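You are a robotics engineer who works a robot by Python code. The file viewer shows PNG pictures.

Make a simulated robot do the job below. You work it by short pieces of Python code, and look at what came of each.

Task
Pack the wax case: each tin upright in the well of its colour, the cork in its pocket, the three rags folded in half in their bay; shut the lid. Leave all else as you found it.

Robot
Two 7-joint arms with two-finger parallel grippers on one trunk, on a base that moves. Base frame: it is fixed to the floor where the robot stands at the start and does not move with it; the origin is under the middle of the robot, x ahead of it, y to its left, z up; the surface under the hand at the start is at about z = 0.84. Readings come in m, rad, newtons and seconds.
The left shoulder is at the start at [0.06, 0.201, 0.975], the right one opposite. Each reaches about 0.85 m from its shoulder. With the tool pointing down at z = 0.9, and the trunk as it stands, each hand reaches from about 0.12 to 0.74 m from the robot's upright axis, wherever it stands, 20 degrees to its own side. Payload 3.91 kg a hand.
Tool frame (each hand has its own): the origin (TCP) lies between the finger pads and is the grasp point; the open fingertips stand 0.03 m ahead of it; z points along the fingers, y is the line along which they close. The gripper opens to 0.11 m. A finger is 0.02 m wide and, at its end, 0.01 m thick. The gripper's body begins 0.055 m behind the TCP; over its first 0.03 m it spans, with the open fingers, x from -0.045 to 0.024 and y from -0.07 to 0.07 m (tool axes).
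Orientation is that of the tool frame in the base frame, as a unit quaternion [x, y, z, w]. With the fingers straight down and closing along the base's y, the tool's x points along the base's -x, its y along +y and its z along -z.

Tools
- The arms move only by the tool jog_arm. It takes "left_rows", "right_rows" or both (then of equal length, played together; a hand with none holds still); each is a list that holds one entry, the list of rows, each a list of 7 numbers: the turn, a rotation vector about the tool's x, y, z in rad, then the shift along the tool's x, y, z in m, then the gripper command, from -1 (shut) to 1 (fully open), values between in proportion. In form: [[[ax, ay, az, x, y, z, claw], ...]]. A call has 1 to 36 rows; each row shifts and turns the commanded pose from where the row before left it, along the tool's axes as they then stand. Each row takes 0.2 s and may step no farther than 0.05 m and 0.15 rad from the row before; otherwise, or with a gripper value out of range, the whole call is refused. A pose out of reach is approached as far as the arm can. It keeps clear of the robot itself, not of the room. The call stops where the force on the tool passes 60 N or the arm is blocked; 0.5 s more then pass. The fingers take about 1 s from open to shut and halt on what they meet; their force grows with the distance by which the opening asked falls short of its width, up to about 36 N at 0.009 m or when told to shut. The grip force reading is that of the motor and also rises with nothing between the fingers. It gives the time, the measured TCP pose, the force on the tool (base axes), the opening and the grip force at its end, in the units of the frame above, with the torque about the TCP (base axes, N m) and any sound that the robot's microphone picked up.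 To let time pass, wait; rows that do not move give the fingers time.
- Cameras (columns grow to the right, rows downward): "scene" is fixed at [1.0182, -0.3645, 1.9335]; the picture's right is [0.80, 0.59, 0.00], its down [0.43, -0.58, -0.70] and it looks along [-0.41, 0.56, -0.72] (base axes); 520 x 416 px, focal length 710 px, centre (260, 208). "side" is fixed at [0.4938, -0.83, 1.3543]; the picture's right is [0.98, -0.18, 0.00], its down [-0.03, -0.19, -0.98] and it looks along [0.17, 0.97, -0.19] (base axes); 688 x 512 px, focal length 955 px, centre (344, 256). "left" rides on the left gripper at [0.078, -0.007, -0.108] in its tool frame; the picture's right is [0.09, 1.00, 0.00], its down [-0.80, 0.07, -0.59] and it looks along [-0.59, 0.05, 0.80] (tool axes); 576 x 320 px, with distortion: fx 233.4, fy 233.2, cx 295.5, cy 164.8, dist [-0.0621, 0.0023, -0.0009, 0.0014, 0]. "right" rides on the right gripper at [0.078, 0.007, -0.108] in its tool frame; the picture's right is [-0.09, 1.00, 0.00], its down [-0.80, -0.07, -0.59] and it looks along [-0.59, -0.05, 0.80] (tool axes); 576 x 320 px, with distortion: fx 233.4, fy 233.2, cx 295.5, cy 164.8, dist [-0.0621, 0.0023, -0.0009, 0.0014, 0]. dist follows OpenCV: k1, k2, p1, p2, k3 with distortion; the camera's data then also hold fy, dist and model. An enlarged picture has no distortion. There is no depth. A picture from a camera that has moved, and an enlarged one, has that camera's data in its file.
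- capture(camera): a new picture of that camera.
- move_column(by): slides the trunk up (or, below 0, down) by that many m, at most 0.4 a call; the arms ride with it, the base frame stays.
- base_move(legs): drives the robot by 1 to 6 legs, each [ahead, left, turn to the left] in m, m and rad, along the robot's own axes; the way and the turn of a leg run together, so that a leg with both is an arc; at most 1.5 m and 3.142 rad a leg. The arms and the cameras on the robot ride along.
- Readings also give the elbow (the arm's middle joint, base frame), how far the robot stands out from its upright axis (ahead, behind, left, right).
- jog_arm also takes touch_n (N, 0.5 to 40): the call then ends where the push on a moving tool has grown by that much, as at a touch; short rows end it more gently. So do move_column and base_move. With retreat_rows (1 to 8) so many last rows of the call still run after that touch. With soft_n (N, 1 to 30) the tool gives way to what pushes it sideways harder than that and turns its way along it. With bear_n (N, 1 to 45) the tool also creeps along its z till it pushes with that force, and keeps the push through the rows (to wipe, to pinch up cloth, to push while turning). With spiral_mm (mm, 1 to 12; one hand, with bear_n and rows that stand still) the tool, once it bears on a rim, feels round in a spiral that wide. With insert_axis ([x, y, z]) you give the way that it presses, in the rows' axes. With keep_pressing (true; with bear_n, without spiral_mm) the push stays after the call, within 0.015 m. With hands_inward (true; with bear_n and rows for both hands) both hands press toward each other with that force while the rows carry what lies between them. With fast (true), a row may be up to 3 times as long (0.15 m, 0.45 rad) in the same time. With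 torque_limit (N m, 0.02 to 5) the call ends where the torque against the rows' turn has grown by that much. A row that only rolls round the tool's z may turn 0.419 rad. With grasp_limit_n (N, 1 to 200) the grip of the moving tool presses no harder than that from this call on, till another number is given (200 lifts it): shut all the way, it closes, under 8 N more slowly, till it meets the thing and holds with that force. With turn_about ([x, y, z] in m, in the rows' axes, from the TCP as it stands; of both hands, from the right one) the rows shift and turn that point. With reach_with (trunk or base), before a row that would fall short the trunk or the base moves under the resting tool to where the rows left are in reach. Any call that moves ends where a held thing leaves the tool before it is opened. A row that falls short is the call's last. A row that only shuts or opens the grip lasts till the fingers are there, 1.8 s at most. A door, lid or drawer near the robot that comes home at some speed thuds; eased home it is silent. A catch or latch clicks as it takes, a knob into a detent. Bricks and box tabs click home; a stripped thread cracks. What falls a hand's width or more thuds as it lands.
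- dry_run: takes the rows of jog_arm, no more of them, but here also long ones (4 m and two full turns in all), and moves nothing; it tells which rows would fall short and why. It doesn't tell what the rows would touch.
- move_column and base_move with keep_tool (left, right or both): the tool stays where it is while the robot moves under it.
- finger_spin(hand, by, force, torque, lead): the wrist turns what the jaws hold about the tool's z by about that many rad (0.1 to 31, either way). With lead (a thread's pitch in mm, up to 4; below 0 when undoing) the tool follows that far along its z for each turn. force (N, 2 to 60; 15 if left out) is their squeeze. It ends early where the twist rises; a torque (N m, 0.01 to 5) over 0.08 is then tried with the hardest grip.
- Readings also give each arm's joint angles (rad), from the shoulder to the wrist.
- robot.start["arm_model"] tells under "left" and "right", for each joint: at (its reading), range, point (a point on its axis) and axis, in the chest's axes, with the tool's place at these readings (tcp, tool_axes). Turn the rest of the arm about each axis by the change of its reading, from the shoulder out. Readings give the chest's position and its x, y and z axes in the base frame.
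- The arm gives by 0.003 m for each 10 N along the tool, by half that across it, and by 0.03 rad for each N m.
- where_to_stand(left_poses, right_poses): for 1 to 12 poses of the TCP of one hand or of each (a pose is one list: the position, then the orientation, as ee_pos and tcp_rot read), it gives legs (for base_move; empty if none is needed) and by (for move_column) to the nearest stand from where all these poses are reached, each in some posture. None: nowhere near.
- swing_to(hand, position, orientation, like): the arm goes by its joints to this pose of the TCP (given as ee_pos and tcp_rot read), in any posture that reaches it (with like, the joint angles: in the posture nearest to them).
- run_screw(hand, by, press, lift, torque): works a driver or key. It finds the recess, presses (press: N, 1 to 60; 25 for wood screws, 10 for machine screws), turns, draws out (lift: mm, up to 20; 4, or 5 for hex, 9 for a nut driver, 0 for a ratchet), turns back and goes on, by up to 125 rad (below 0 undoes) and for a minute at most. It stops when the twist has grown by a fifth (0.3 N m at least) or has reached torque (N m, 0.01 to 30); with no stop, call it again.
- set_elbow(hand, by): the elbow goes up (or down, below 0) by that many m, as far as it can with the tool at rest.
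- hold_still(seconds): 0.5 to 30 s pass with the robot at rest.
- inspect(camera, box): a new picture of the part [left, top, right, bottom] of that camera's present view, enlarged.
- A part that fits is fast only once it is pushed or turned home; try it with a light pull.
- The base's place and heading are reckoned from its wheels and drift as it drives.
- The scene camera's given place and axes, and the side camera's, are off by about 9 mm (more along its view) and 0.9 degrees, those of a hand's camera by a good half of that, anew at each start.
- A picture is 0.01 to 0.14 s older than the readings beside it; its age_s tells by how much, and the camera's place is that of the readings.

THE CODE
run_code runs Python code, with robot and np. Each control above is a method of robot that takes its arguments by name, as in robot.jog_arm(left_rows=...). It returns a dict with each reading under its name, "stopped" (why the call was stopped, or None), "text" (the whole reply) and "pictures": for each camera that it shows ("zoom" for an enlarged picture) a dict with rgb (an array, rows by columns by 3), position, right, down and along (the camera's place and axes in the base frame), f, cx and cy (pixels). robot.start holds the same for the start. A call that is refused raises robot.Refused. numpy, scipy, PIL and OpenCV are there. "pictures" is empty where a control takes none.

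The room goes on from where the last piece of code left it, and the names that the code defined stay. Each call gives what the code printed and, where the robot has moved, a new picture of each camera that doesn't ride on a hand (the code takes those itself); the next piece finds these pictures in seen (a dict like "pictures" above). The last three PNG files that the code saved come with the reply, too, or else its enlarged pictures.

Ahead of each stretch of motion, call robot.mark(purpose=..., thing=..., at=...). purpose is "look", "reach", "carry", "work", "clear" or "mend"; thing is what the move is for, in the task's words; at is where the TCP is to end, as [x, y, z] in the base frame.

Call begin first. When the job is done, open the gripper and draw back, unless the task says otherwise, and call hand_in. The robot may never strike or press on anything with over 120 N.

Request:
begin()

```text
The code runs in /workdir/runs/start0.
t: 0.0
left_ee_pos: [0.3316, 0.3775, 1.114]
left_tcp_rot: [0.0, 1.0, 0.0, -0.001]
left_force: [0.0, 0.0, 0.0]
left_torque: [0.0, 0.0, 0.0]
left_width: 0.11
left_gripper_force: 0.0
left_joint angles: [0.195, -0.101, 0.024, 1.517, -0.344, 1.658, -0.213]
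left_elbow: [0.027, 0.311, 1.293]
right_ee_pos: [0.3772, 0.0103, 1.2204]
right_tcp_rot: [0.0, 1.0, -0.001, 0.0]
right_force: [0.0, 0.0, 0.0]
right_torque: [0.0, 0.0, 0.0]
right_width: 0.11
right_gripper_force: 0.0
right_joint angles: [-1.011, 0.531, -0.342, 0.867, -0.106, 1.993, 0.66]
right_elbow: [0.151, -0.165, 1.298]
trunk travel left (down, up): [-0.419, 0.171]
robot x, y, heading: [0.0013, 0.0042, -0.003]
stands out: [0.43, 0.29, 0.45, 0.3]
chest position: [0.0011, 0.0009, 0.9743]
chest axes: [[1.0, 0.0, -0.0011], [0.0, 1.0, -0.0009], [0.0011, 0.0009, 1.0]]
at 0 s; pictures: scene, side
```

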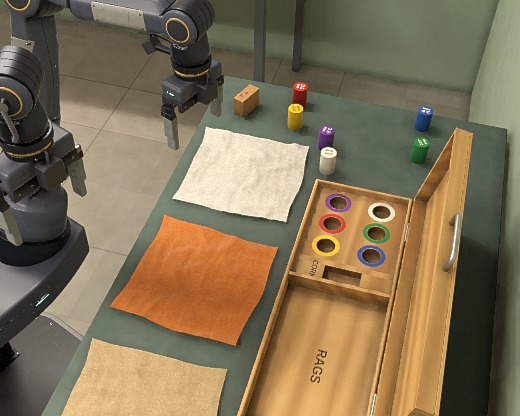

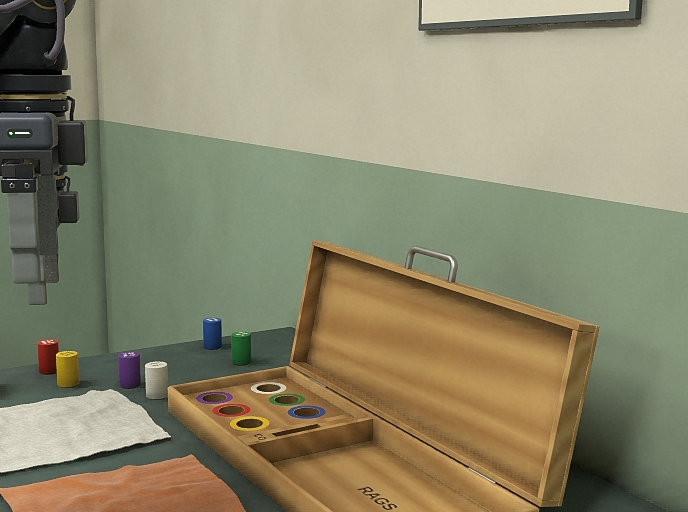

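```python
import numpy as np, cv2
from PIL import Image
print(robot.start.keys())
for k,v in robot.start['pictures'].items():
    print(k,{a:b for a,b in v.items() if a!='rgb'})
print(robot.start['arm_model'])
P={}
for c in ['left','right']:
    r=robot.capture(camera=c); print(r['text']); P[c]=r['pictures'][c]
    print({a:b for a,b in P[c].items() if a!='rgb'})
    Image.fromarray(P[c]['rgb']).resize((1152,640),Image.LANCZOS).save(c+'.png')
```

```text
dict_keys(['stopped', 'text', 't', 'left_ee_pos', 'left_tcp_rot', 'left_force', 'left_torque', 'left_width', 'left_gripper_force', 'left_joint angles', 'left_elbow', 'right_ee_pos', 'right_tcp_rot', 'right_force', 'right_torque', 'right_width', 'right_gripper_force', 'right_joint angles', 'right_elbow', 'trunk travel left (down, up)', 'robot x, y, heading', 'stands out', 'chest position', 'chest axes', 'pictures', 'arm_model'])
scene {'position': array([ 1.0182, -0.3645,  1.9335]), 'right': array([0.8042, 0.5943, 0.    ]), 'down': array([ 0.4255, -0.5759, -0.6981]), 'along': array([-0.4148,  0.5614, -0.716 ]), 'f': 710.3, 'cx': 260.0, 'cy': 208.0, 'age_s': 0.067}
right {'position': array([0.3   , 0.0175, 1.3293]), 'right': array([ 0.0867,  0.9962, -0.0018]), 'down': array([ 0.8014, -0.0686,  0.5942]), 'along': array([ 0.5919, -0.053 , -0.8044]), 'f': 233.4, 'cx': 295.5, 'cy': 164.8, 'fy': 233.2, 'dist': array([-0.0621,  0.0023, -0.0009,  0.0014,  0.    ]), 'model': 'radial', 'age_s': 0.037}
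left {'position': array([0.2541, 0.3707, 1.2222]), 'right': array([-0.0896,  0.996 , -0.0014]), 'down': array([0.8016, 0.073 , 0.5934]), 'along': array([ 0.5911,  0.052 , -0.8049]), 'f': 233.4, 'cx': 295.5, 'cy': 164.8, 'fy': 233.2, 'dist': array([-0.0621,  0.0023, -0.0009,  0.0014,  0.    ]), 'model': 'radial', 'age_s': 0.046}
side {'position': array([ 0.4938, -0.83  ,  1.3543]), 'right': array([ 0.9844, -0.1759,  0.    ]), 'down': array([-0.0334, -0.1867, -0.9819]), 'along': array([ 0.1727,  0.9665, -0.1896]), 'f': 955.4, 'cx': 344.0, 'cy': 256.0, 'age_s': 0.05}
{'left': {'at': [0.19548, -0.10071, 0.02374, 1.51652, -0.34366, 1.65824, -0.21328], 'range': [[-2.25147, 2.25147], [-1.46608, 2.05949], [-2.56563, 2.56563], [0.03491, 2.6529], [-2.86234, 2.86234], [-2.00713, 2.00713], [-3.00197, 3.00197]], 'point': [[0.0591, 0.1455, -0.1508], [0.0589, 0.2005, 0.0005], [0.0488, 0.2332, 0.0959], [0.0252, 0.3094, 0.3187], [0.1224, 0.3304, 0.3275], [0.3289, 0.3752, 0.3463], [0.329, 0.3753, 0.2763]], 'axis': [[-0.0011, 0.3421, 0.9397], [-0.1939, 0.9218, -0.3358], [0.0997, -0.322, -0.9415], [-0.1706, 0.9267, -0.335], [-0.9735, -0.2112, -0.0884], [-0.2121, 0.9773, 0.0008], [-0.0009, -0.001, 1.0]], 'slides': [False, False, False, False, False, False, False], 'tcp': [0.3291, 0.3754, 0.1413], 'tool_axes': [[-1.0, -0.0005, -0.0009], [-0.0005, 1.0, 0.001], [0.0009, 0.001, -1.0]]}, 'right': {'at': [-1.01037, 0.53075, -0.34243, 0.86813, -0.10594, 1.99317, 0.65973], 'range': [[-2.25147, 2.25147], [-1.46608, 2.05949], [-2.56563, 2.56563], [0.03491, 2.6529], [-2.86234, 2.86234], [-2.00713, 2.00713], [-3.00197, 3.00197]], 'point': [[0.0591, -0.147, -0.151], [0.0589, -0.2023, 0.0001], [0.0861, -0.1915, 0.0972], [0.1494, -0.1664, 0.3238], [0.2213, -0.1106, 0.3649], [0.3741, 0.008, 0.4522], [0.3742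, 0.008, 0.3822]], 'axis': [[0.0011, 0.3438, -0.9391], [-0.8473, 0.4991, 0.1817], [0.2679, 0.1061, 0.9576], [-0.6441, 0.7589, 0.0961], [0.7199, 0.5589, 0.4115], [-0.6131, 0.79, -0.0003], [0.0016, 0.0008, -1.0]], 'slides': [False, False, False, False, False, False, False], 'tcp': [0.3744, 0.0081, 0.2472], 'tool_axes': [[-1.0, -0.0002, -0.0016], [-0.0002, 1.0, 0.0008], [0.0016, 0.0008, -1.0]]}}
taken
{'position': array([0.2541, 0.3707, 1.2222]), 'right': array([-0.0896,  0.996 , -0.0014]), 'down': array([0.8016, 0.073 , 0.5934]), 'along': array([ 0.5911,  0.052 , -0.8049]), 'f': 233.4, 'cx': 295.5, 'cy': 164.8, 'fy': 233.2, 'dist': array([-0.0621,  0.0023, -0.0009,  0.0014,  0.    ]), 'model': 'radial', 'age_s': 0.046}
taken
{'position': array([0.3   , 0.0175, 1.3293]), 'right': array([ 0.0867,  0.9962, -0.0018]), 'down': array([ 0.8014, -0.0686,  0.5942]), 'along': array([ 0.5919, -0.053 , -0.8044]), 'f': 233.4, 'cx': 295.5, 'cy': 164.8, 'fy': 233.2, 'dist': array([-0.0621,  0.0023, -0.0009,  0.0014,  0.    ]), 'model': 'radial', 'age_s': 0.037}
at 0 s; pictures: left.png, right.png
```

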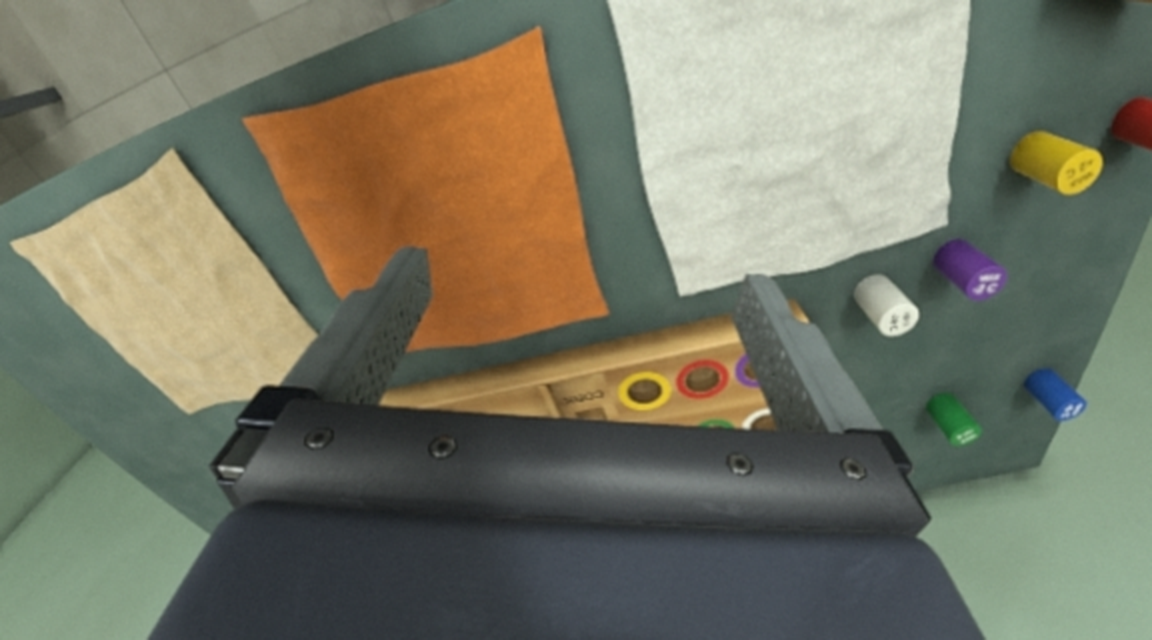

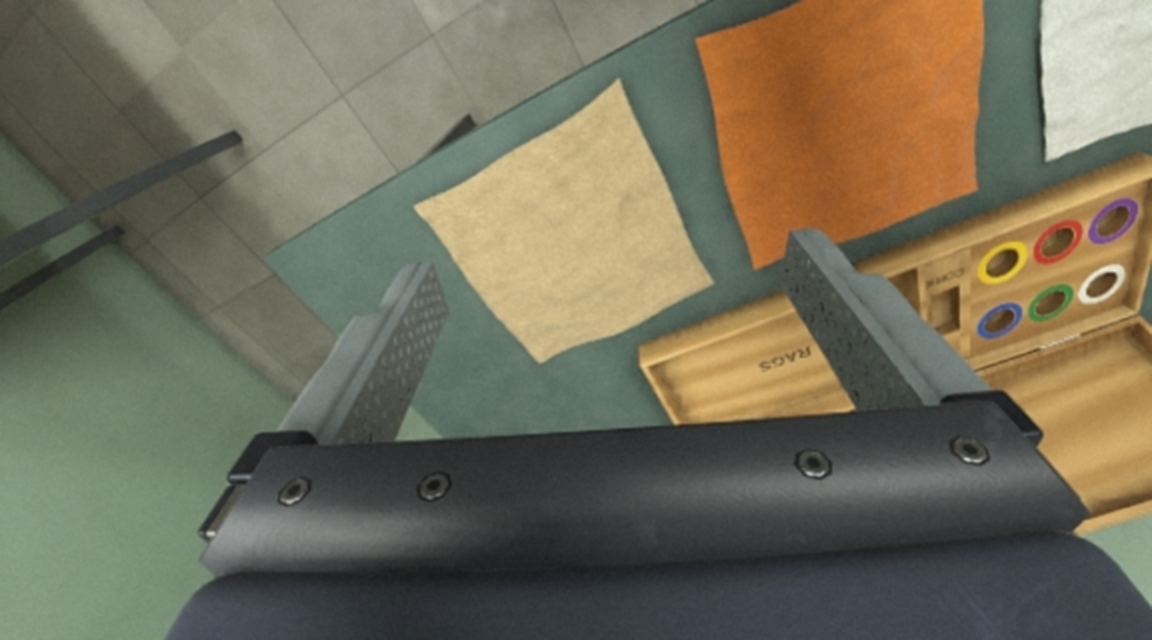

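```python
S0=robot.start['pictures']
def zoom(cam,box,name=None):
    r=robot.inspect(camera=cam,box=box); z=r['pictures']['zoom']
    if name: Image.fromarray(z['rgb']).save(name)
    return z
Z1=zoom('scene',[220,70,350,180],'a.png'); print({a:b for a,b in Z1.items() if a!='rgb'},Z1['rgb'].shape)
Z2=zoom('scene',[280,170,420,310],'b.png'); print({a:b for a,b in Z2.items() if a!='rgb'},Z2['rgb'].shape)
Z3=zoom('side',[0,300,270,430],'c.png'); print({a:b for a,b in Z3.items() if a!='rgb'},Z3['rgb'].shape)
```

```text
{'position': array([ 1.0182, -0.3645,  1.9335]), 'right': array([0.8042, 0.5943, 0.    ]), 'down': array([ 0.4255, -0.5759, -0.6981]), 'along': array([-0.4148,  0.5614, -0.716 ]), 'f': 2686.3, 'cx': 165.5, 'cy': 521.9, 'age_s': 0.067} (416, 520, 3)
{'position': array([ 1.0182, -0.3645,  1.9335]), 'right': array([0.8042, 0.5943, 0.    ]), 'down': array([ 0.4255, -0.5759, -0.6981]), 'along': array([-0.4148,  0.5614, -0.716 ]), 'f': 2110.7, 'cx': -7.4, 'cy': 112.9, 'age_s': 0.067} (416, 520, 3)
{'position': array([ 0.4938, -0.83  ,  1.3543]), 'right': array([ 0.9844, -0.1759,  0.    ]), 'down': array([-0.0334, -0.1867, -0.9819]), 'along': array([ 0.1727,  0.9665, -0.1896]), 'f': 2434.5, 'cx': 876.6, 'cy': -21.7, 'age_s': 0.05} (512, 688, 3)
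at 0 s; pictures: a.png, b.png, c.png
```

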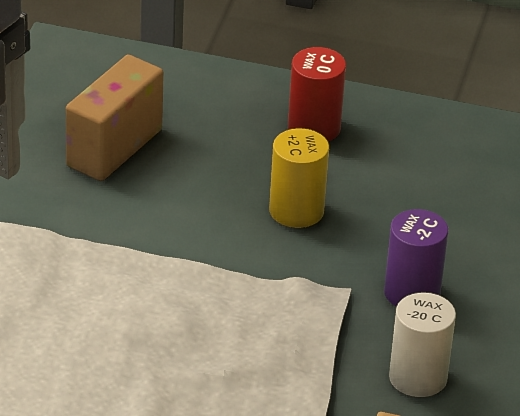

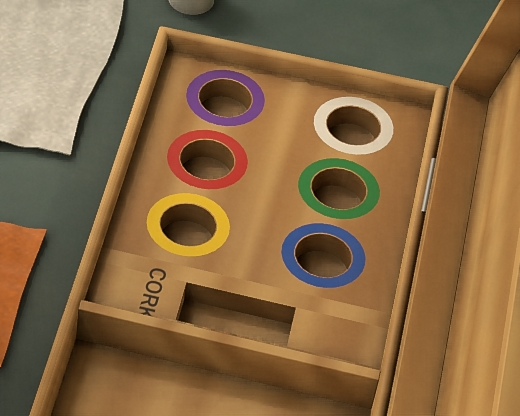

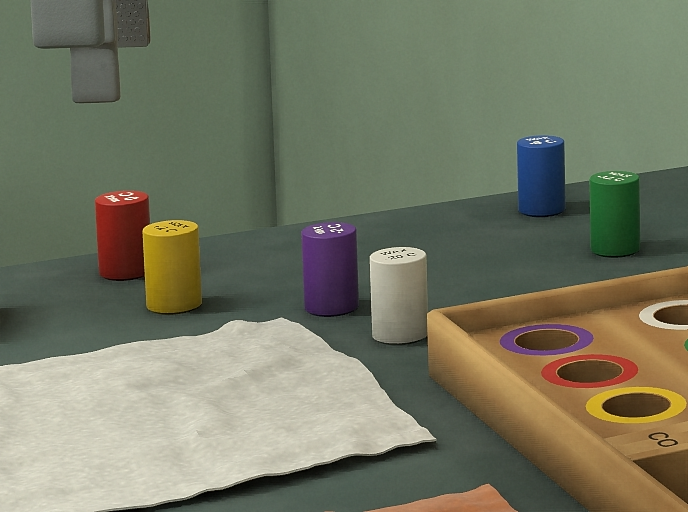

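```python
from scipy.spatial.transform import Rotation as Rot
from scipy.optimize import least_squares
def ray(c,u,v):
    x=(u-c['cx'])/c['f']; y=(v-c['cy'])/c.get('fy',c['f'])
    if 'dist' in c:
        K=np.array([[c['f'],0,c['cx']],[0,c['fy'],c['cy']],[0,0,1.]])
        x,y=cv2.undistortPointsIter(np.array([[[u,v]]],float),K,np.array(c['dist'],float),None,None,(3,50,1e-9))[0,0]
    d=x*np.array(c['right'])+y*np.array(c['down'])+np.array(c['along'])
    return np.array(c['position'],float),d/np.linalg.norm(d)
def onz(c,u,v,z):
    o,d=ray(c,u,v); return o+d*(z-o[2])/d[2]
def proj(c,p):
    q=np.asarray(p,float)-c['position']; X=q@c['right'];Y=q@c['down'];Zz=q@c['along']
    x=X/Zz;y=Y/Zz
    if 'dist' in c:
        k1,k2,p1,p2,k3=c['dist']; r2=x*x+y*y; k=1+k1*r2+k2*r2*r2
        x,y=x*k+2*p1*x*y+p2*(r2+2*x*x), y*k+p1*(r2+2*y*y)+2*p2*x*y
    return np.stack([x*c['f']+c['cx'],y*c.get('fy',c['f'])+c['cy']],-1)
def tri(obs):
    A=np.zeros((3,3));b=np.zeros(3);R=[]
    for c,u,v in obs:
        o,d=ray(c,u,v);M=np.eye(3)-np.outer(d,d);A+=M;b+=M@o;R.append((o,M))
    p=np.linalg.solve(A,b); return p,[np.linalg.norm(M@(p-o)) for o,M in R]
np.set_printoptions(precision=4,suppress=True,linewidth=150)
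for n,a,b in [('red',(318,62),(122,197)),('yellow',(300,145),(170,227)),('purple',(419,227),(329,230)),('white',(426,312),(398,254))]:
    print(n,tri([(Z1,*a),(Z3,*b)]))
for n,a,b in [('wp',(225,97),(546,340)),('wr',(207,159),(589,371)),('wy',(188,224),(636,405))]:
    print(n,tri([(Z2,*a),(Z3,*b)]))
print('rag corner',tri([(Z1,351,289),(Z3,283,319)]),tri([(Z2,73,153),(Z3,436,440)]),tri([(Z2,47,229),(Z3,489,485)]))
Z4=zoom('scene',[385,90,485,180],'a.png')
Z5=zoom('side',[160,350,400,500],'b.png')
Z6=zoom('side',[280,220,620,512],'c.png')
```

```text
red (array([0.2637, 0.8292, 0.9011]), [np.float64(0.008523694241465275), np.float64(0.008523694241465164)])
yellow (array([0.303 , 0.7515, 0.9008]), [np.float64(0.008527244653258789), np.float64(0.008527244653258733)])
purple (array([0.4048, 0.7289, 0.9001]), [np.float64(0.008608947285058748), np.float64(0.008608947285058776)])
white (array([0.4497, 0.666 , 0.9006]), [np.float64(0.00840015675450034), np.float64(0.008400156754500182)])
wp (array([0.5359, 0.5714, 0.8719]), [np.float64(0.009313114307813305), np.float64(0.009313114307813368)])
wr (array([0.5579, 0.5132, 0.872 ]), [np.float64(0.009343716398083228), np.float64(0.009343716398083155)])
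wy (array([0.5798, 0.4554, 0.8718]), [np.float64(0.009800704695660693), np.float64(0.00980070469566093)])
rag corner (array([0.3739, 0.7072, 0.8494]), [np.float64(0.009553961999786824), np.float64(0.009553961999787015)]) (array([0.4699, 0.4809, 0.8493]), [np.float64(0.009983595383228091), np.float64(0.009983595383228206)]) (array([0.497 , 0.4118, 0.8494]), [np.float64(0.010719291002632103), np.float64(0.01071929100263198)])
at 0 s; pictures: a.png, b.png, c.png
```

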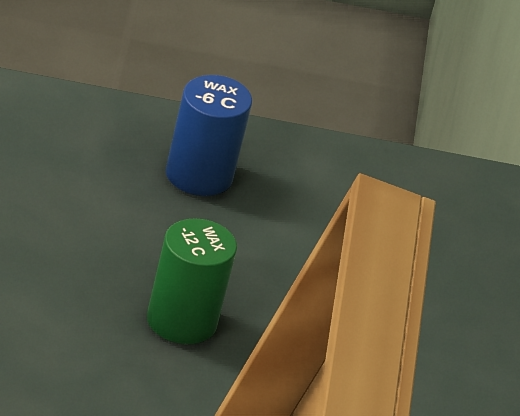

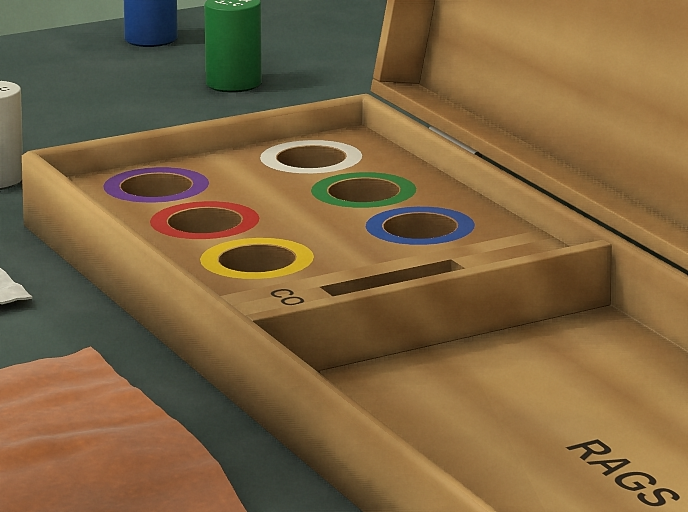

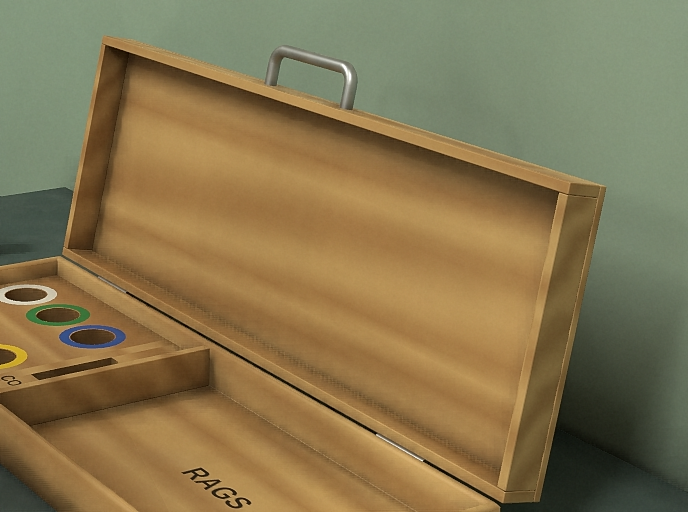

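```python
ZL1=zoom('left',[400,40,576,240],'a.png')
ZL2=zoom('left',[250,120,420,225],'b.png')
ZR1=zoom('right',[430,60,576,200],'c.png')
for z in (ZL1,ZL2,ZR1): print({a:b for a,b in z.items() if a!='rgb'},z['rgb'].shape)
```

```text
{'position': array([0.2541, 0.3707, 1.2222]), 'right': array([-0.0896,  0.996 , -0.0014]), 'down': array([0.8016, 0.073 , 0.5934]), 'along': array([ 0.5911,  0.052 , -0.8049]), 'f': 329.4, 'cx': 64.1, 'cy': 200.1, 'age_s': 0.046} (320, 576, 3)
{'position': array([0.2541, 0.3707, 1.2222]), 'right': array([-0.0896,  0.996 , -0.0014]), 'down': array([0.8016, 0.073 , 0.5934]), 'along': array([ 0.5911,  0.052 , -0.8049]), 'f': 696.3, 'cx': 166.7, 'cy': 136.0, 'age_s': 0.046} (320, 576, 3)
{'position': array([0.3   , 0.0175, 1.3293]), 'right': array([ 0.0867,  0.9962, -0.0018]), 'down': array([ 0.8014, -0.0686,  0.5942]), 'along': array([ 0.5919, -0.053 , -0.8044]), 'f': 473.8, 'cx': -160.2, 'cy': 239.6, 'age_s': 0.037} (320, 576, 3)
at 0 s; pictures: a.png, b.png, c.png
```

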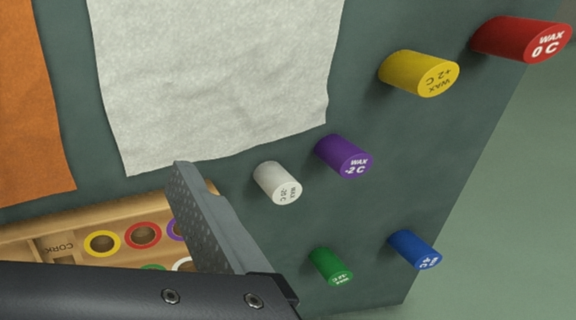

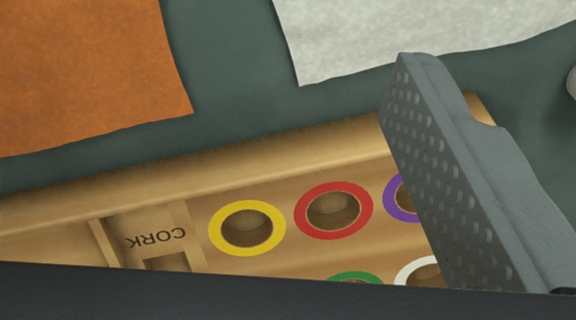

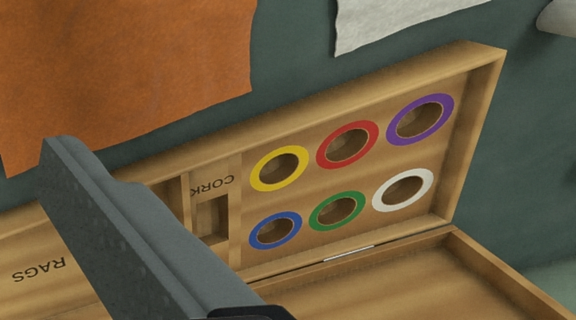

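```python
from PIL import ImageDraw
def show(c,box,name,scale=4,pts=None,step=20):
    l,t,r,b=box
    im=Image.fromarray(c['rgb']).crop(box).resize(((r-l)*scale,(b-t)*scale),Image.BICUBIC)
    d=ImageDraw.Draw(im)
    for x in range((l//step+1)*step,r,step):
        X=(x-l+.5)*scale; d.line([X,0,X,8],fill=(255,255,0)); d.text((X-8,10),str(x),fill=(255,255,0))
    for y in range((t//step+1)*step,b,step):
        Y=(y-t+.5)*scale; d.line([0,Y,8,Y],fill=(255,255,0)); d.text((10,Y-5),str(y),fill=(255,255,0))
    if pts is not None:
        for p in pts:
            X=(p[0]-l+.5)*scale;Y=(p[1]-t+.5)*scale
            d.line([X-4,Y,X+4,Y],fill=(0,255,255)); d.line([X,Y-4,X,Y+4],fill=(0,255,255))
    im.save(name)
def ringfit(c,uv,rad,seed,tol=28):
    # colour segmentation round a seed pixel on the ring; outer ellipse
    img=cv2.GaussianBlur(c['rgb'],(3,3),0.7)
    lab=cv2.cvtColor(img,cv2.COLOR_RGB2LAB).astype(float)
    s=lab[int(seed[1]),int(seed[0])]
    dd=np.sqrt((((lab-s)*[0.6,1,1])**2).sum(-1))
    m=(dd<tol).astype(np.uint8)
    yy,xx=np.mgrid[:m.shape[0],:m.shape[1]]
    m[np.hypot(xx-uv[0],yy-uv[1])>rad]=0
    n,lb=cv2.connectedComponents(m); m=(lb==lb[int(seed[1]),int(seed[0])]).astype(np.uint8)
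    cs,_=cv2.findContours(m,cv2.RETR_EXTERNAL,cv2.CHAIN_APPROX_NONE)
    cc=max(cs,key=len); h=cv2.convexHull(cc)
    mm=np.zeros_like(m); cv2.fillConvexPoly(mm,h,1)
    cs,_=cv2.findContours(mm,cv2.RETR_EXTERNAL,cv2.CHAIN_APPROX_NONE)
    return cv2.fitEllipse(cs[0])
RF={}
for nm,c,L in [('Z2',Z2,{'wp':((225,97),(194,97)),'wr':((207,159),(174,159)),'wy':((188,224),(154,224)),'ww':((353,125),(321,122)),'wg':((339,188),(305,186)),'wb':((323,255),(289,253))}),
            ('Z5',Z5,{'wp':((156,185),(111,185)),'wr':((205,219),(158,219)),'wy':((257,258),(210,258)),'ww':((311,157),(268,157)),'wg':((364,189),(319,189)),'wb':((420,225),(374,225))}),
            ('ZL2',ZL2,{'wy':((246,228),(214,228)),'wr':((333,210),(300,211))}),
            ('ZR1',ZR1,{'wp':((421,119),(449,104)),'wr':((347,144),(373,130)),'wy':((279,167),(304,158)),'ww':((402,189),(428,178)),'wg':((336,211),(361,201)),'wb':((275,230),(298,220))})]:
    for k,(uv,sd) in L.items():
        e=ringfit(c,uv,62,sd,tol=20); RF[nm,k]=e; print(nm,k,uv,np.round(e[0],1),np.round(e[1],1))
ZS1=zoom('scene',[160,110,320,238],'a.png')
ZS2=zoom('scene',[100,200,300,360],'b.png')
ZS3=zoom('scene',[130,50,240,160],'c.png')
```

```text
Z2 wp (225, 97) [225.   97.5] [53.4 77.1]
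Z2 wr (207, 159) [207. 159.] [58.2 80.9]
Z2 wy (188, 224) [187.9 224.1] [62.4 82.9]
Z2 ww (353, 125) [353.  125.3] [55.9 79.6]
Z2 wg (339, 188) [338.5 188.3] [58.5 81.2]
Z2 wb (323, 255) [323. 255.] [61.5 83.4]
Z5 wp (156, 185) [155.7 184.4] [ 33.3 103.9]
Z5 wr (205, 219) [204.6 219.7] [ 37.2 109.3]
Z5 wy (257, 258) [256.5 257.8] [ 40.5 112.9]
Z5 ww (311, 157) [311.1 156.3] [ 32.4 101.4]
Z5 wg (364, 189) [363.2 189.5] [ 35.1 103.9]
Z5 wb (420, 225) [419.7 225.1] [ 36.5 107.1]
ZL2 wy (246, 228) [246.7 227.7] [55.2 77.7]
ZL2 wr (333, 210) [333.  210.3] [56.7 79.7]
ZR1 wp (421, 119) [419.5 119. ] [35.6 75.1]
ZR1 wr (347, 144) [346.8 144.3] [36.4 70.1]
ZR1 wy (279, 167) [278.9 168. ] [35.5 64.7]
ZR1 ww (402, 189) [402.2 189.6] [31.8 67.6]
ZR1 wg (336, 211) [336.6 210.4] [30.7 61.2]
ZR1 wb (275, 230) [275. 230.] [29.2 56.1]
at 0 s; pictures: a.png, b.png, c.png
```

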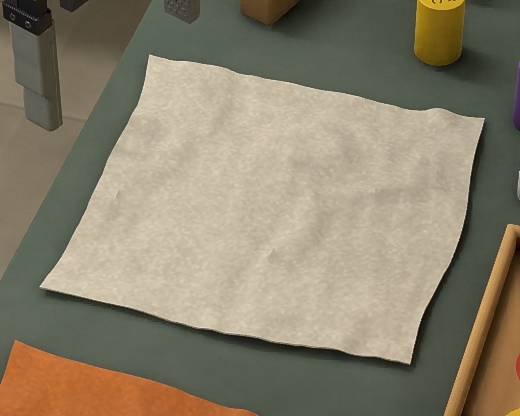

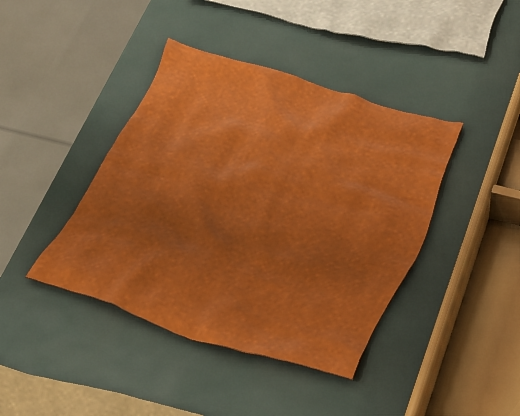

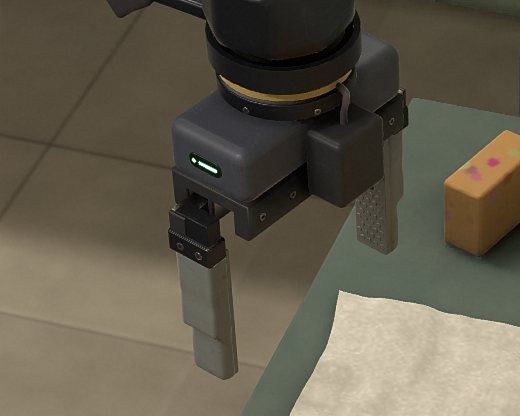

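```python
ZF1=zoom('side',[0,240,115,325],'a.png')
ZL3=zoom('left',[100,0,380,190],'b.png')
ZR2=zoom('right',[190,0,420,200],'c.png')
ZF2=zoom('scene',[0,170,105,254])
```

```text
at 0 s; pictures: a.png, b.png, c.png
```

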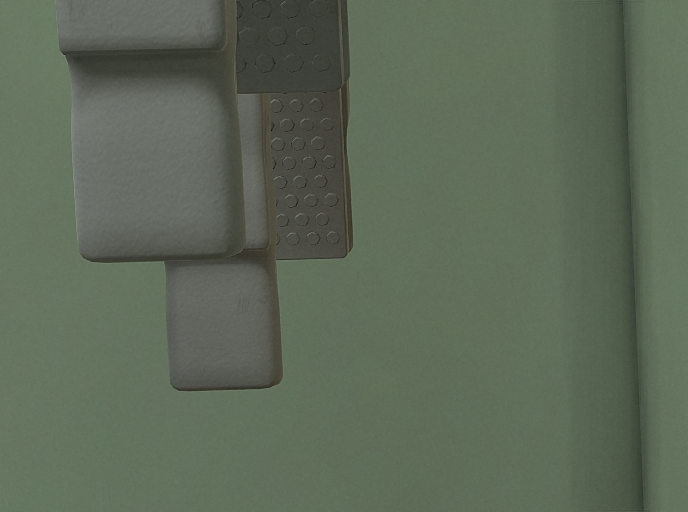

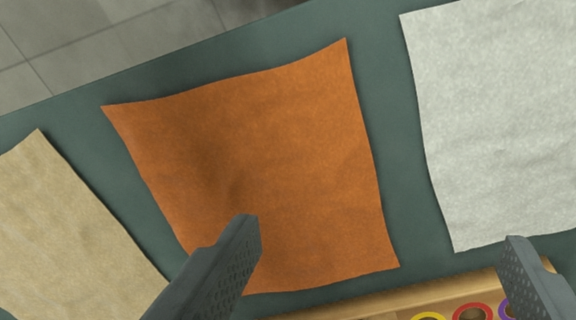

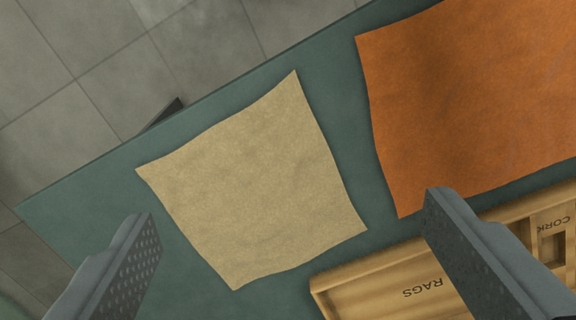

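```python
Image.fromarray(ZF2['rgb']).save('a.png')
ZS4=zoom('scene',[235,260,430,416],'b.png')
ZS5=zoom('scene',[50,320,250,416],'c.png')
```

```text
at 0 s; pictures: a.png, b.png, c.png
```

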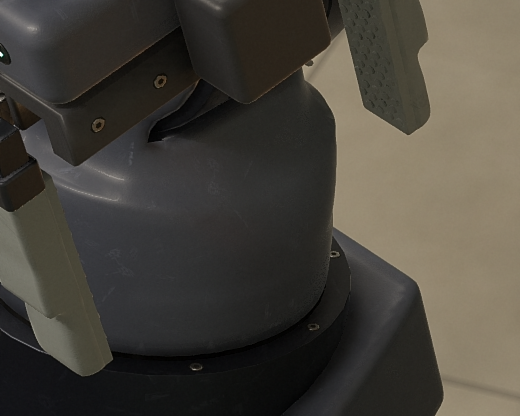

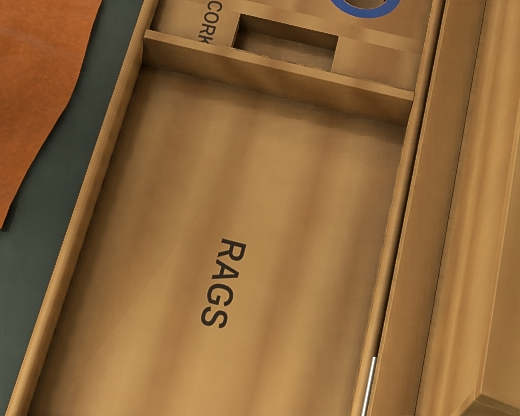

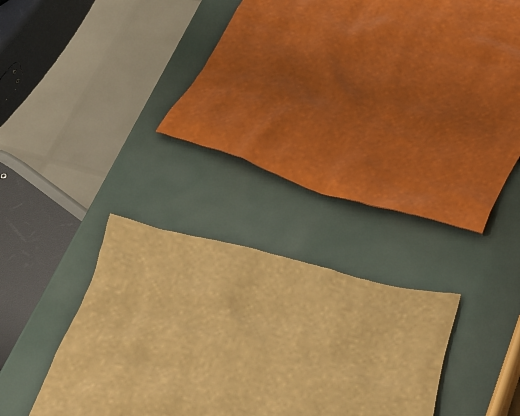

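```python
OBS=[]  # cam dict, id, name, u, v, sigma
def add(c,cid,d,s=1.0):
    for k,uv in d.items(): OBS.append((c,cid,k,uv[0],uv[1],s))
for (nm,k),e in RF.items():
    add(globals()[nm],{'Z2':'scene','Z5':'side','ZL2':'left','ZR1':'right'}[nm],{k:e[0]},0.7)
add(Z1,'scene',{'tr':(318,62.5),'ty':(300,145),'tp':(419,227),'tw':(426,312.5)},1)
add(Z4,'scene',{'tb':(217,96),'tg':(201,242)},1.5)
add(Z3,'side',{'tr':(122,197),'ty':(170,227),'tp':(329,230),'tw':(398,254),'tb':(541,141),'tg':(615,177),'W_fl':(283,319),'W_fr':(436,440),'O_fl':(489,485)},1.2)
add(ZL1,'left',{'tr':(548,42),'ty':(438,79),'tp':(357,164),'tw':(287,192),'tb':(430,263),'tg':(342,279),'W_fl':(326,123),'W_fr':(128,176),'O_fl':(77,190)},1.2)
add(ZS1,'scene',{'W_nl':(150,55),'W_fl':(485,119),'W_fr':(411,362),'W_nr':(40,287),'O_nl':(16,340)},1)
add(ZS2,'scene',{'O_nl':(168,38),'O_fl':(462,123),'O_fr':(353,378),'O_nr':(26,276)},1)
add(ZS5,'scene',{'T_nl':(110,213),'T_fl':(461,294)},1)
add(ZL3,'left',{'O_nl':(346,37),'O_nr':(100,105),'O_fl':(399,267),'W_nr':(399,15),'W_fr':(454,252),'T_nl':(38,128)},0.8)
add(ZL2,'left',{'O_fl':(193,113),'W_fr':(300,86)},1)
add(ZR2,'right',{'T_nl':(295,69),'T_nr':(135,170),'T_fl':(367,230),'T_fr':(234,291),'O_nr':(355,36),'O_fr':(399,219)},0.8)
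add(ZR1,'right',{'O_fl':(251,92),'W_fr':(336,57),'O_fr':(8,177)},1)
add(P['left'],'left',{'T_nr':(4.5,122),'T_fr':(94,206)},0.8)
KN={'Lf':np.array([0.3416,0.4325,1.084]),'Rf':np.array([0.3872,0.0653,1.1904]),'Ln':np.array([0.3316,0.3125,1.084]),'Rn':np.array([0.3772,-0.0547,1.1904])}
add(ZF1,'side',{'Lf':(346,258),'Rf':(342,92),'Ln':(222,390),'Rn':(153,262)},6)
add(ZS3,'scene',{'Lf':(390,254),'Ln':(211,374)},4)
add(ZF2,'scene',{'Rf':(407,134)},6)
CIDS=['scene','side','left','right']
CORR={k:np.zeros(6) for k in CIDS}
def corr(c,x):
    M=np.stack([c['right'],c['down'],c['along']],1)
    U,_,Vt=np.linalg.svd(M); M=U@Vt
    M2=M@Rot.from_rotvec(x[:3]).as_matrix()
    d=dict(c); d['position']=np.array(c['position'])+M@x[3:]; d['right'],d['down'],d['along']=M2.T
    return d
def C(c,cid): return corr(c,CORR[cid])
PTS={}
def bundle(extra=None,verbose=True):
    names=sorted({o[2] for o in OBS if o[2] not in KN})
    p0=[]
    for n in names:
        ob=[(C(o[0],o[1]),o[3],o[4]) for o in OBS if o[2]==n]
        if n in PTS: p0.append(PTS[n])
        elif len({tuple(o[0]['position']) for o in OBS if o[2]==n})>1: p0.append(tri(ob)[0])
        else: p0.append(onz(*ob[0],0.845))
    x0=np.concatenate([CORR[k] for k in CIDS]+p0)
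    sig={'scene':[.009]*3+[.005,.005,.009],'side':[.009]*3+[.005,.005,.009],'left':[.005]*3+[.003,.003,.004],'right':[.005]*3+[.003,.003,.004]}
    def res(x,split=False):
        cr={k:x[6*i:6*i+6] for i,k in enumerate(CIDS)}
        pt={n:x[24+3*i:27+3*i] for i,n in enumerate(names)}; pt.update(KN)
        cache={}; r=[]
        for c,cid,n,u,v,s in OBS:
            if id(c) not in cache: cache[id(c)]=corr(c,cr[cid])
            r+=list((proj(cache[id(c)],pt[n])-[u,v])/s)
        if split: return np.array(r).reshape(-1,2)
        for k in CIDS: r+=list(cr[k]/sig[k])
        if extra: r+=list(extra(pt))
        return np.array(r)
    sol=least_squares(res,x0,loss='soft_l1',f_scale=2.0,x_scale=0.01)
    x=sol.x
    for i,k in enumerate(CIDS): CORR[k]=x[6*i:6*i+6]
    for i,n in enumerate(names): PTS[n]=x[24+3*i:27+3*i]
    rr=res(x,True)
    cov=np.linalg.pinv(sol.jac.T@sol.jac); sd=np.sqrt(np.diag(cov))
    if verbose:
        print('rms',np.sqrt((rr**2).mean()))
        for o,e in zip(OBS,rr):
            if np.hypot(*e)>2: print('  big',o[1],o[2],e)
        for k in CIDS: print(k,CORR[k])
        for i,n in enumerate(names): print(n,PTS[n],sd[24+3*i:27+3*i])
def extra1(pt):
    r=[]
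    for g in (['wp','wr','wy','ww','wg','wb'],['tr','ty','tp','tw','tb','tg']):
        z=np.array([pt[k][2] for k in g]); r+=list((z-z.mean())/0.0003)
    z=np.array([pt[k][2] for k in pt if k[:2] in('W_','O_','T_')]); r+=list((z-z.mean())/0.0015)
    return r
bundle(extra1)
```

```text
rms 0.45023334703748813
scene [-0.0089  0.0094 -0.0232 -0.0021  0.003  -0.0032]
side [-0.0014 -0.0027 -0.0061  0.0009 -0.0041  0.0107]
left [ 0.0023  0.0006  0.0012  0.0017 -0.0011 -0.0087]
right [-0.0012 -0.0046  0.0061 -0.0034 -0.0009  0.0075]
O_fl [0.5065 0.412  0.8464] [0.0012 0.0021 0.0019]
O_fr [0.5834 0.1778 0.8482] [0.0015 0.0018 0.0022]
O_nl [0.2674 0.3379 0.8469] [0.0013 0.0019 0.0021]
O_nr [0.3442 0.1019 0.8463] [0.0013 0.0016 0.0021]
T_fl [0.601  0.1315 0.847 ] [0.0016 0.0018 0.0022]
T_fr [ 0.7031 -0.0937  0.8469] [0.0033 0.0028 0.0024]
T_nl [0.3707 0.0328 0.8474] [0.0013 0.0017 0.0021]
T_nr [ 0.4735 -0.1953  0.8469] [0.0021 0.0031 0.0024]
W_fl [0.3817 0.7064 0.8449] [0.0014 0.0035 0.0021]
W_fr [0.4788 0.4789 0.847 ] [0.0012 0.0023 0.0019]
W_nl [0.1512 0.6099 0.8468] [0.0024 0.0034 0.0025]
W_nr [0.2478 0.3829 0.8472] [0.0013 0.002  0.0022]
tb [0.5545 0.9322 0.8957] [0.0019 0.0046 0.0019]
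tg [0.6016 0.8263 0.8956] [0.0018 0.0041 0.0019]
tp [0.411  0.7284 0.8956] [0.0014 0.0034 0.0019]
tr [0.2705 0.8245 0.8957] [0.0016 0.004  0.0019]
tw [0.4562 0.6667 0.8957] [0.0013 0.0031 0.0019]
ty [0.3102 0.7479 0.8958] [0.0015 0.0035 0.0019]
wb [0.6729 0.4921 0.8675] [0.0017 0.0025 0.0018]
wg [0.6507 0.5496 0.8675] [0.0017 0.0027 0.0018]
wp [0.5433 0.5746 0.8675] [0.0014 0.0027 0.0018]
wr [0.5656 0.5169 0.8675] [0.0014 0.0024 0.0018]
ww [0.6286 0.6072 0.8675] [0.0016 0.0029 0.0019]
wy [0.5877 0.4594 0.8674] [0.0014 0.0023 0.0018]
at 0 s; pictures: none, as the robot has not moved
```

```python
a=np.mean([PTS['ww']-PTS['wp'],PTS['wg']-PTS['wr'],PTS['wb']-PTS['wy']],0); b=np.mean([PTS['wp']-PTS['wy'],PTS['ww']-PTS['wb']],0)
print(np.degrees(np.arctan2(a[1],a[0])),np.degrees(np.arctan2(b[1],b[0]))-90,np.linalg.norm(a),np.linalg.norm(b)/2)
TH=np.radians(21.0)
RT=Rot.from_euler('z',TH).as_matrix()
def T(p): return RT.T@np.asarray(p)   # base -> table axes
def B(p): return RT@np.asarray(p,float)
for k,p in PTS.items(): print(k,T(p))
sc=lambda z:C(z,'scene'); sd=lambda z:C(z,'side'); lc=lambda z:C(z,'left'); rc=lambda z:C(z,'right')
def tt(n,obs):
    p,e=tri(obs); print(n,T(p),np.round(e,4)); return p
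tt('case near-left top',[(sc(Z2),162,27),(sd(Z5),24,152),(rc(ZR1),507,50)])
tt('case far-left top',[(sc(Z2),447,87),(sd(Z5),366,94)])
tt('pocket nl',[(sc(Z2),186,283),(sd(Z5),319,286)])
tt('pocket fl',[(sc(Z2),295,307),(sd(Z5),452,260)])
tt('divider far top (rag side)',[(sc(ZS4),412,100),(sd(Z5),611,245)])
tt('divider far bottom',[(sc(ZS4),406,125),(sd(Z5),611,306)])
tt('divider near top (rag side)',[(sc(ZS4),144,37),(sd(Z5),256,321)])
tt('lid top left inner',[(sc(Z4),359,174),(sd(Z6),103,37)])
print('case near right',T(onz(rc(ZR2),309,279,0.885)))
print('table edge',T(onz(rc(ZR2),14,208,.843)),T(onz(rc(ZR2),371,0,.843)),T(onz(sc(ZS3),412,98,.843)),T(onz(sc(S0['scene']),508,128,.843)))
ZK=zoom('scene',[205,65,292,135],'a.png')
ZH=zoom('scene',[400,190,500,290],'b.png')
ZH2=zoom('side',[380,225,495,310],'c.png')
```

```text
20.981159105721872 21.057954729401175 0.09132097811316724 0.06170348734048986
O_fl [0.6205 0.2031 0.8464]
O_fr [ 0.6084 -0.0431  0.8482]
O_nl [0.3707 0.2197 0.8469]
O_nr [ 0.3578 -0.0282  0.8463]
T_fl [ 0.6082 -0.0926  0.847 ]
T_fr [ 0.6228 -0.3394  0.8469]
T_nl [ 0.3578 -0.1022  0.8474]
T_nr [ 0.3721 -0.352   0.8469]
W_fl [0.6095 0.5227 0.8449]
W_fr [0.6186 0.2755 0.847 ]
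W_nl [0.3597 0.5152 0.8468]
W_nr [0.3686 0.2687 0.8472]
tb [0.8518 0.6716 0.8957]
tg [0.8578 0.5558 0.8956]
tp [0.6447 0.5327 0.8956]
tr [0.5481 0.6728 0.8957]
tw [0.6648 0.459  0.8957]
ty [0.5576 0.587  0.8958]
wb [0.8046 0.2182 0.8675]
wg [0.8045 0.2799 0.8675]
wp [0.7131 0.3417 0.8675]
wr [0.7132 0.2799 0.8675]
ww [0.8045 0.3416 0.8675]
wy [0.7133 0.2183 0.8674]
case near-left top [0.6563 0.3842 0.8819] [0.0007 0.0007 0.0006]
case far-left top [0.8617 0.385  0.8817] [0.0006 0.0006]
pocket nl [0.7228 0.1683 0.8678] [0.0004 0.0004]
pocket fl [0.7952 0.1691 0.8673] [0.0006 0.0006]
divider far top (rag side) [0.8546 0.1172 0.8806] [0.0004 0.0004]
divider far bottom [0.8553 0.1186 0.849 ] [0.001 0.001]
divider near top (rag side) [0.664  0.1156 0.8814] [0.0006 0.0006]
lid top left inner [0.9074 0.3853 1.0854] [0.0005 0.0005]
case near right [ 0.6281 -0.2021  0.885 ]
table edge [ 0.3391 -0.555   0.843 ] [ 0.3346 -0.0017  0.843 ] [0.3381 0.7278 0.843 ] [1.0523 0.7358 0.843 ]
at 0 s; pictures: a.png, b.png, c.png
```

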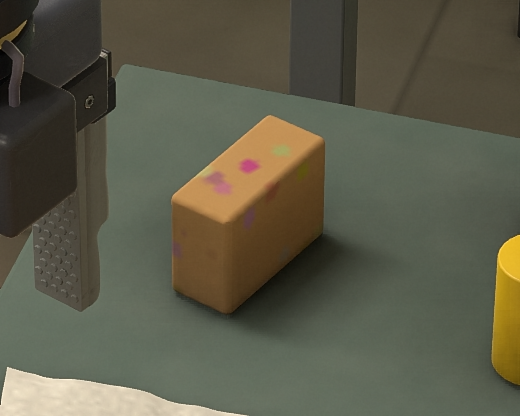

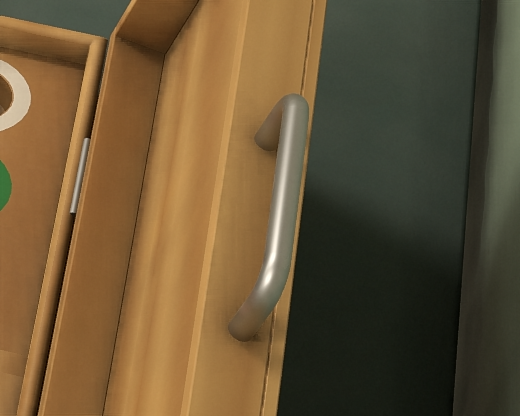

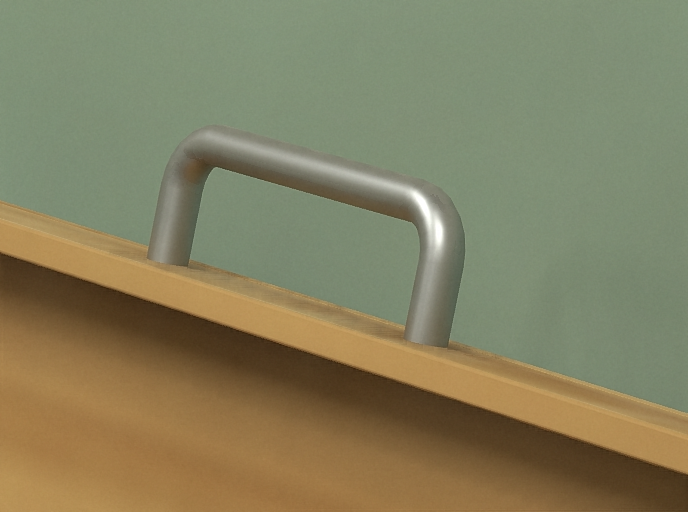

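```python
ZT=0.842
k=sc(ZK)
for zt in (0.885,0.89,0.895):
    print(zt,[T(onz(k,*uv,zt))[:2] for uv in [(170,197),(226,225),(327,140),(272,112)]])
print('bottom',[T(onz(k,*uv,ZT))[:2] for uv in [(173,291),(228,317),(324,235)]])
tt('handle foot L',[(sc(ZH),266,139),(sd(ZH2),168,260)])
tt('handle foot R',[(sc(ZH),241,330),(sd(ZH2),427,341)])
tt('handle top L',[(sc(ZH),294,107),(sd(ZH2),205,145)])
tt('handle top R',[(sc(ZH),272,285),(sd(ZH2),430,203)])
# tin diameter, height
for z,uv,w,bot in [(Z3,'tw',56,(399,343)),(Z3,'ty',56,(173,313))]:
    c=sd(z); d=(PTS[uv]-c['position'])@c['along']; print('dia',w*d/c['f']*np.cos(np.arctan((bot[0]-c['cx'])/c['f'])))
    for h in (0.05,0.052,0.055): 
        p=PTS[uv]-[0,0,h]; dd=c['position']-p; dd[2]=0; p=p+dd/np.linalg.norm(dd)*0.0175; print(h,proj(c,p),bot)
c=sc(Z2); d=(PTS['wy']-c['position'])@c['along']; print('well',56*d/c['f'],82.9*d/c['f'])
print('pocket',[T(onz(sc(Z2),*uv,0.8675))[:2] for uv in [(186,283),(295,307),(289,346),(176,320)]])
print('pocket',[T(onz(rc(ZR1),*uv,0.8675))[:2] for uv in [(227,193),(228,238),(197,204)]])
print('lid right',T(tri([(sd(Z6),571,182)])[0]) if 0 else '')
c=sd(Z6)
for uv,uu in [((571,182),0.9074),((500,503),0.862)]:
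    o,d=ray(c,*uv); o=T(o);d=T(d); print(o+d*(uu-o[0])/d[0])
print(T(onz(sd(Z6),500,503,0.882)))
for uv in [(309,279),(310,293),(324,319)]:
    o,d=ray(rc(ZR2),*uv); o=T(o);d=T(d); print(o+d*(0.6563-o[0])/d[0], o+d*(0.882-o[2])/d[2])
print('wall',T(onz(sc(ZH),478,100,0.842)))
ZP=zoom('scene',[305,240,392,310],'a.png')
ZP2=zoom('right',[440,125,510,180],'b.png')
ZT1=zoom('scene',[290,115,377,185],'c.png')
```

```text
0.885 [array([0.4029, 0.5932]), array([0.4297, 0.5826]), array([0.4527, 0.649 ]), array([0.4258, 0.6604])]
0.89 [array([0.4049, 0.5869]), array([0.4316, 0.5765]), array([0.4545, 0.6425]), array([0.4277, 0.6538])]
0.895 [array([0.4069, 0.5807]), array([0.4335, 0.5703]), array([0.4562, 0.636 ]), array([0.4296, 0.6473])]
bottom [array([0.4059, 0.5873]), array([0.4322, 0.5781]), array([0.4546, 0.6416])]
handle foot L [0.9221 0.1362 1.0844] [0.0005 0.0005]
handle foot R [0.9223 0.0363 1.0841] [0.0003 0.0003]
handle top L [0.9272 0.1289 1.1124] [0.0002 0.0002]
handle top R [0.9261 0.0379 1.1132] [0.0022 0.0022]
dia 0.0342546249224404
0.05 [401.164  340.5099] (399, 343)
0.052 [401.2666 343.5821] (399, 343)
0.055 [401.4203 348.1874] (399, 343)
dia 0.0347192190553023
0.05 [174.4603 310.1759] (173, 313)
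0.052 [174.6147 313.1495] (173, 313)
0.055 [174.8462 317.6071] (173, 313)
well 0.03740069306182201 0.0553663831218758
pocket [array([0.723 , 0.1682]), array([0.7948, 0.1695]), array([0.7969, 0.1371]), array([0.7235, 0.1364])]
pocket [array([0.7231, 0.1681]), array([0.7926, 0.1685]), array([0.7241, 0.1376])]
lid right 
[ 0.9074 -0.2125  1.087 ]
[ 0.862  -0.2114  0.884 ]
[ 0.8649 -0.2084  0.882 ]
[ 0.6563 -0.2109  0.8487] [ 0.6305 -0.2029  0.882 ]
[ 0.6563 -0.2122  0.8842] [ 0.6582 -0.2128  0.882 ]
[ 0.6563 -0.1959  0.9503] [ 0.7238 -0.2143  0.882 ]
wall [1.0533 0.4385 0.842 ]
at 0 s; pictures: a.png, b.png, c.png
```

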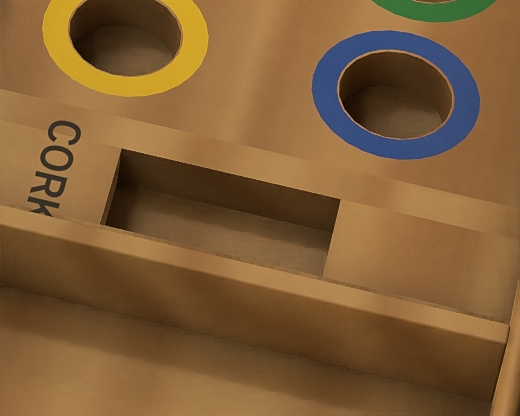

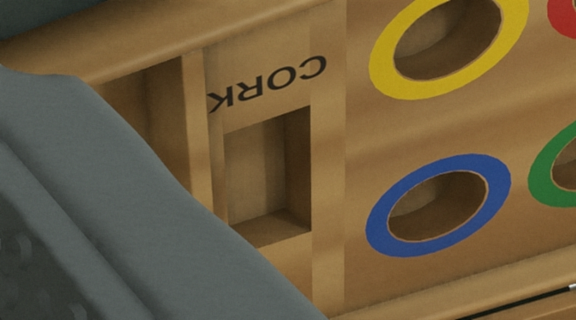

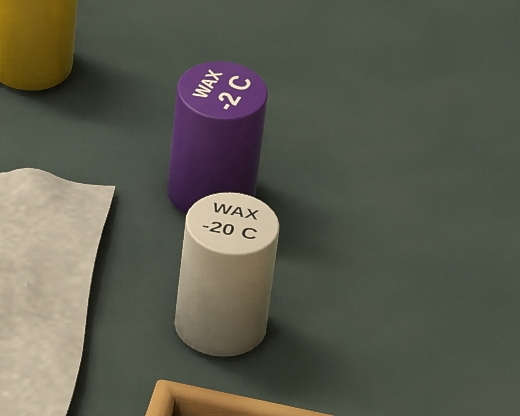

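```python
ZB=zoom('scene',[0,0,260,416],'a.png')
c=sc(S0['scene'])
im=Image.fromarray(S0['scene']['rgb']).resize((1040,832),Image.BICUBIC); d=ImageDraw.Draw(im)
for z in (0.2,0.4,0.6,0.8,1.0):
    for r,col in ((0.1,(255,255,0)),(0.2,(0,255,255))):
        pts=[tuple(proj(c,[r*np.cos(t),r*np.sin(t),z])*2+.5) for t in np.linspace(-2,2,30)]
        d.line(pts,fill=col)
    d.text(tuple(proj(c,[0.2,0,z])*2),str(z),fill=(255,255,255))
im.save('b.png')
ZB2=zoom('right',[0,0,330,185],'c.png')
```

```text
at 0 s; pictures: a.png, b.png, c.png
```

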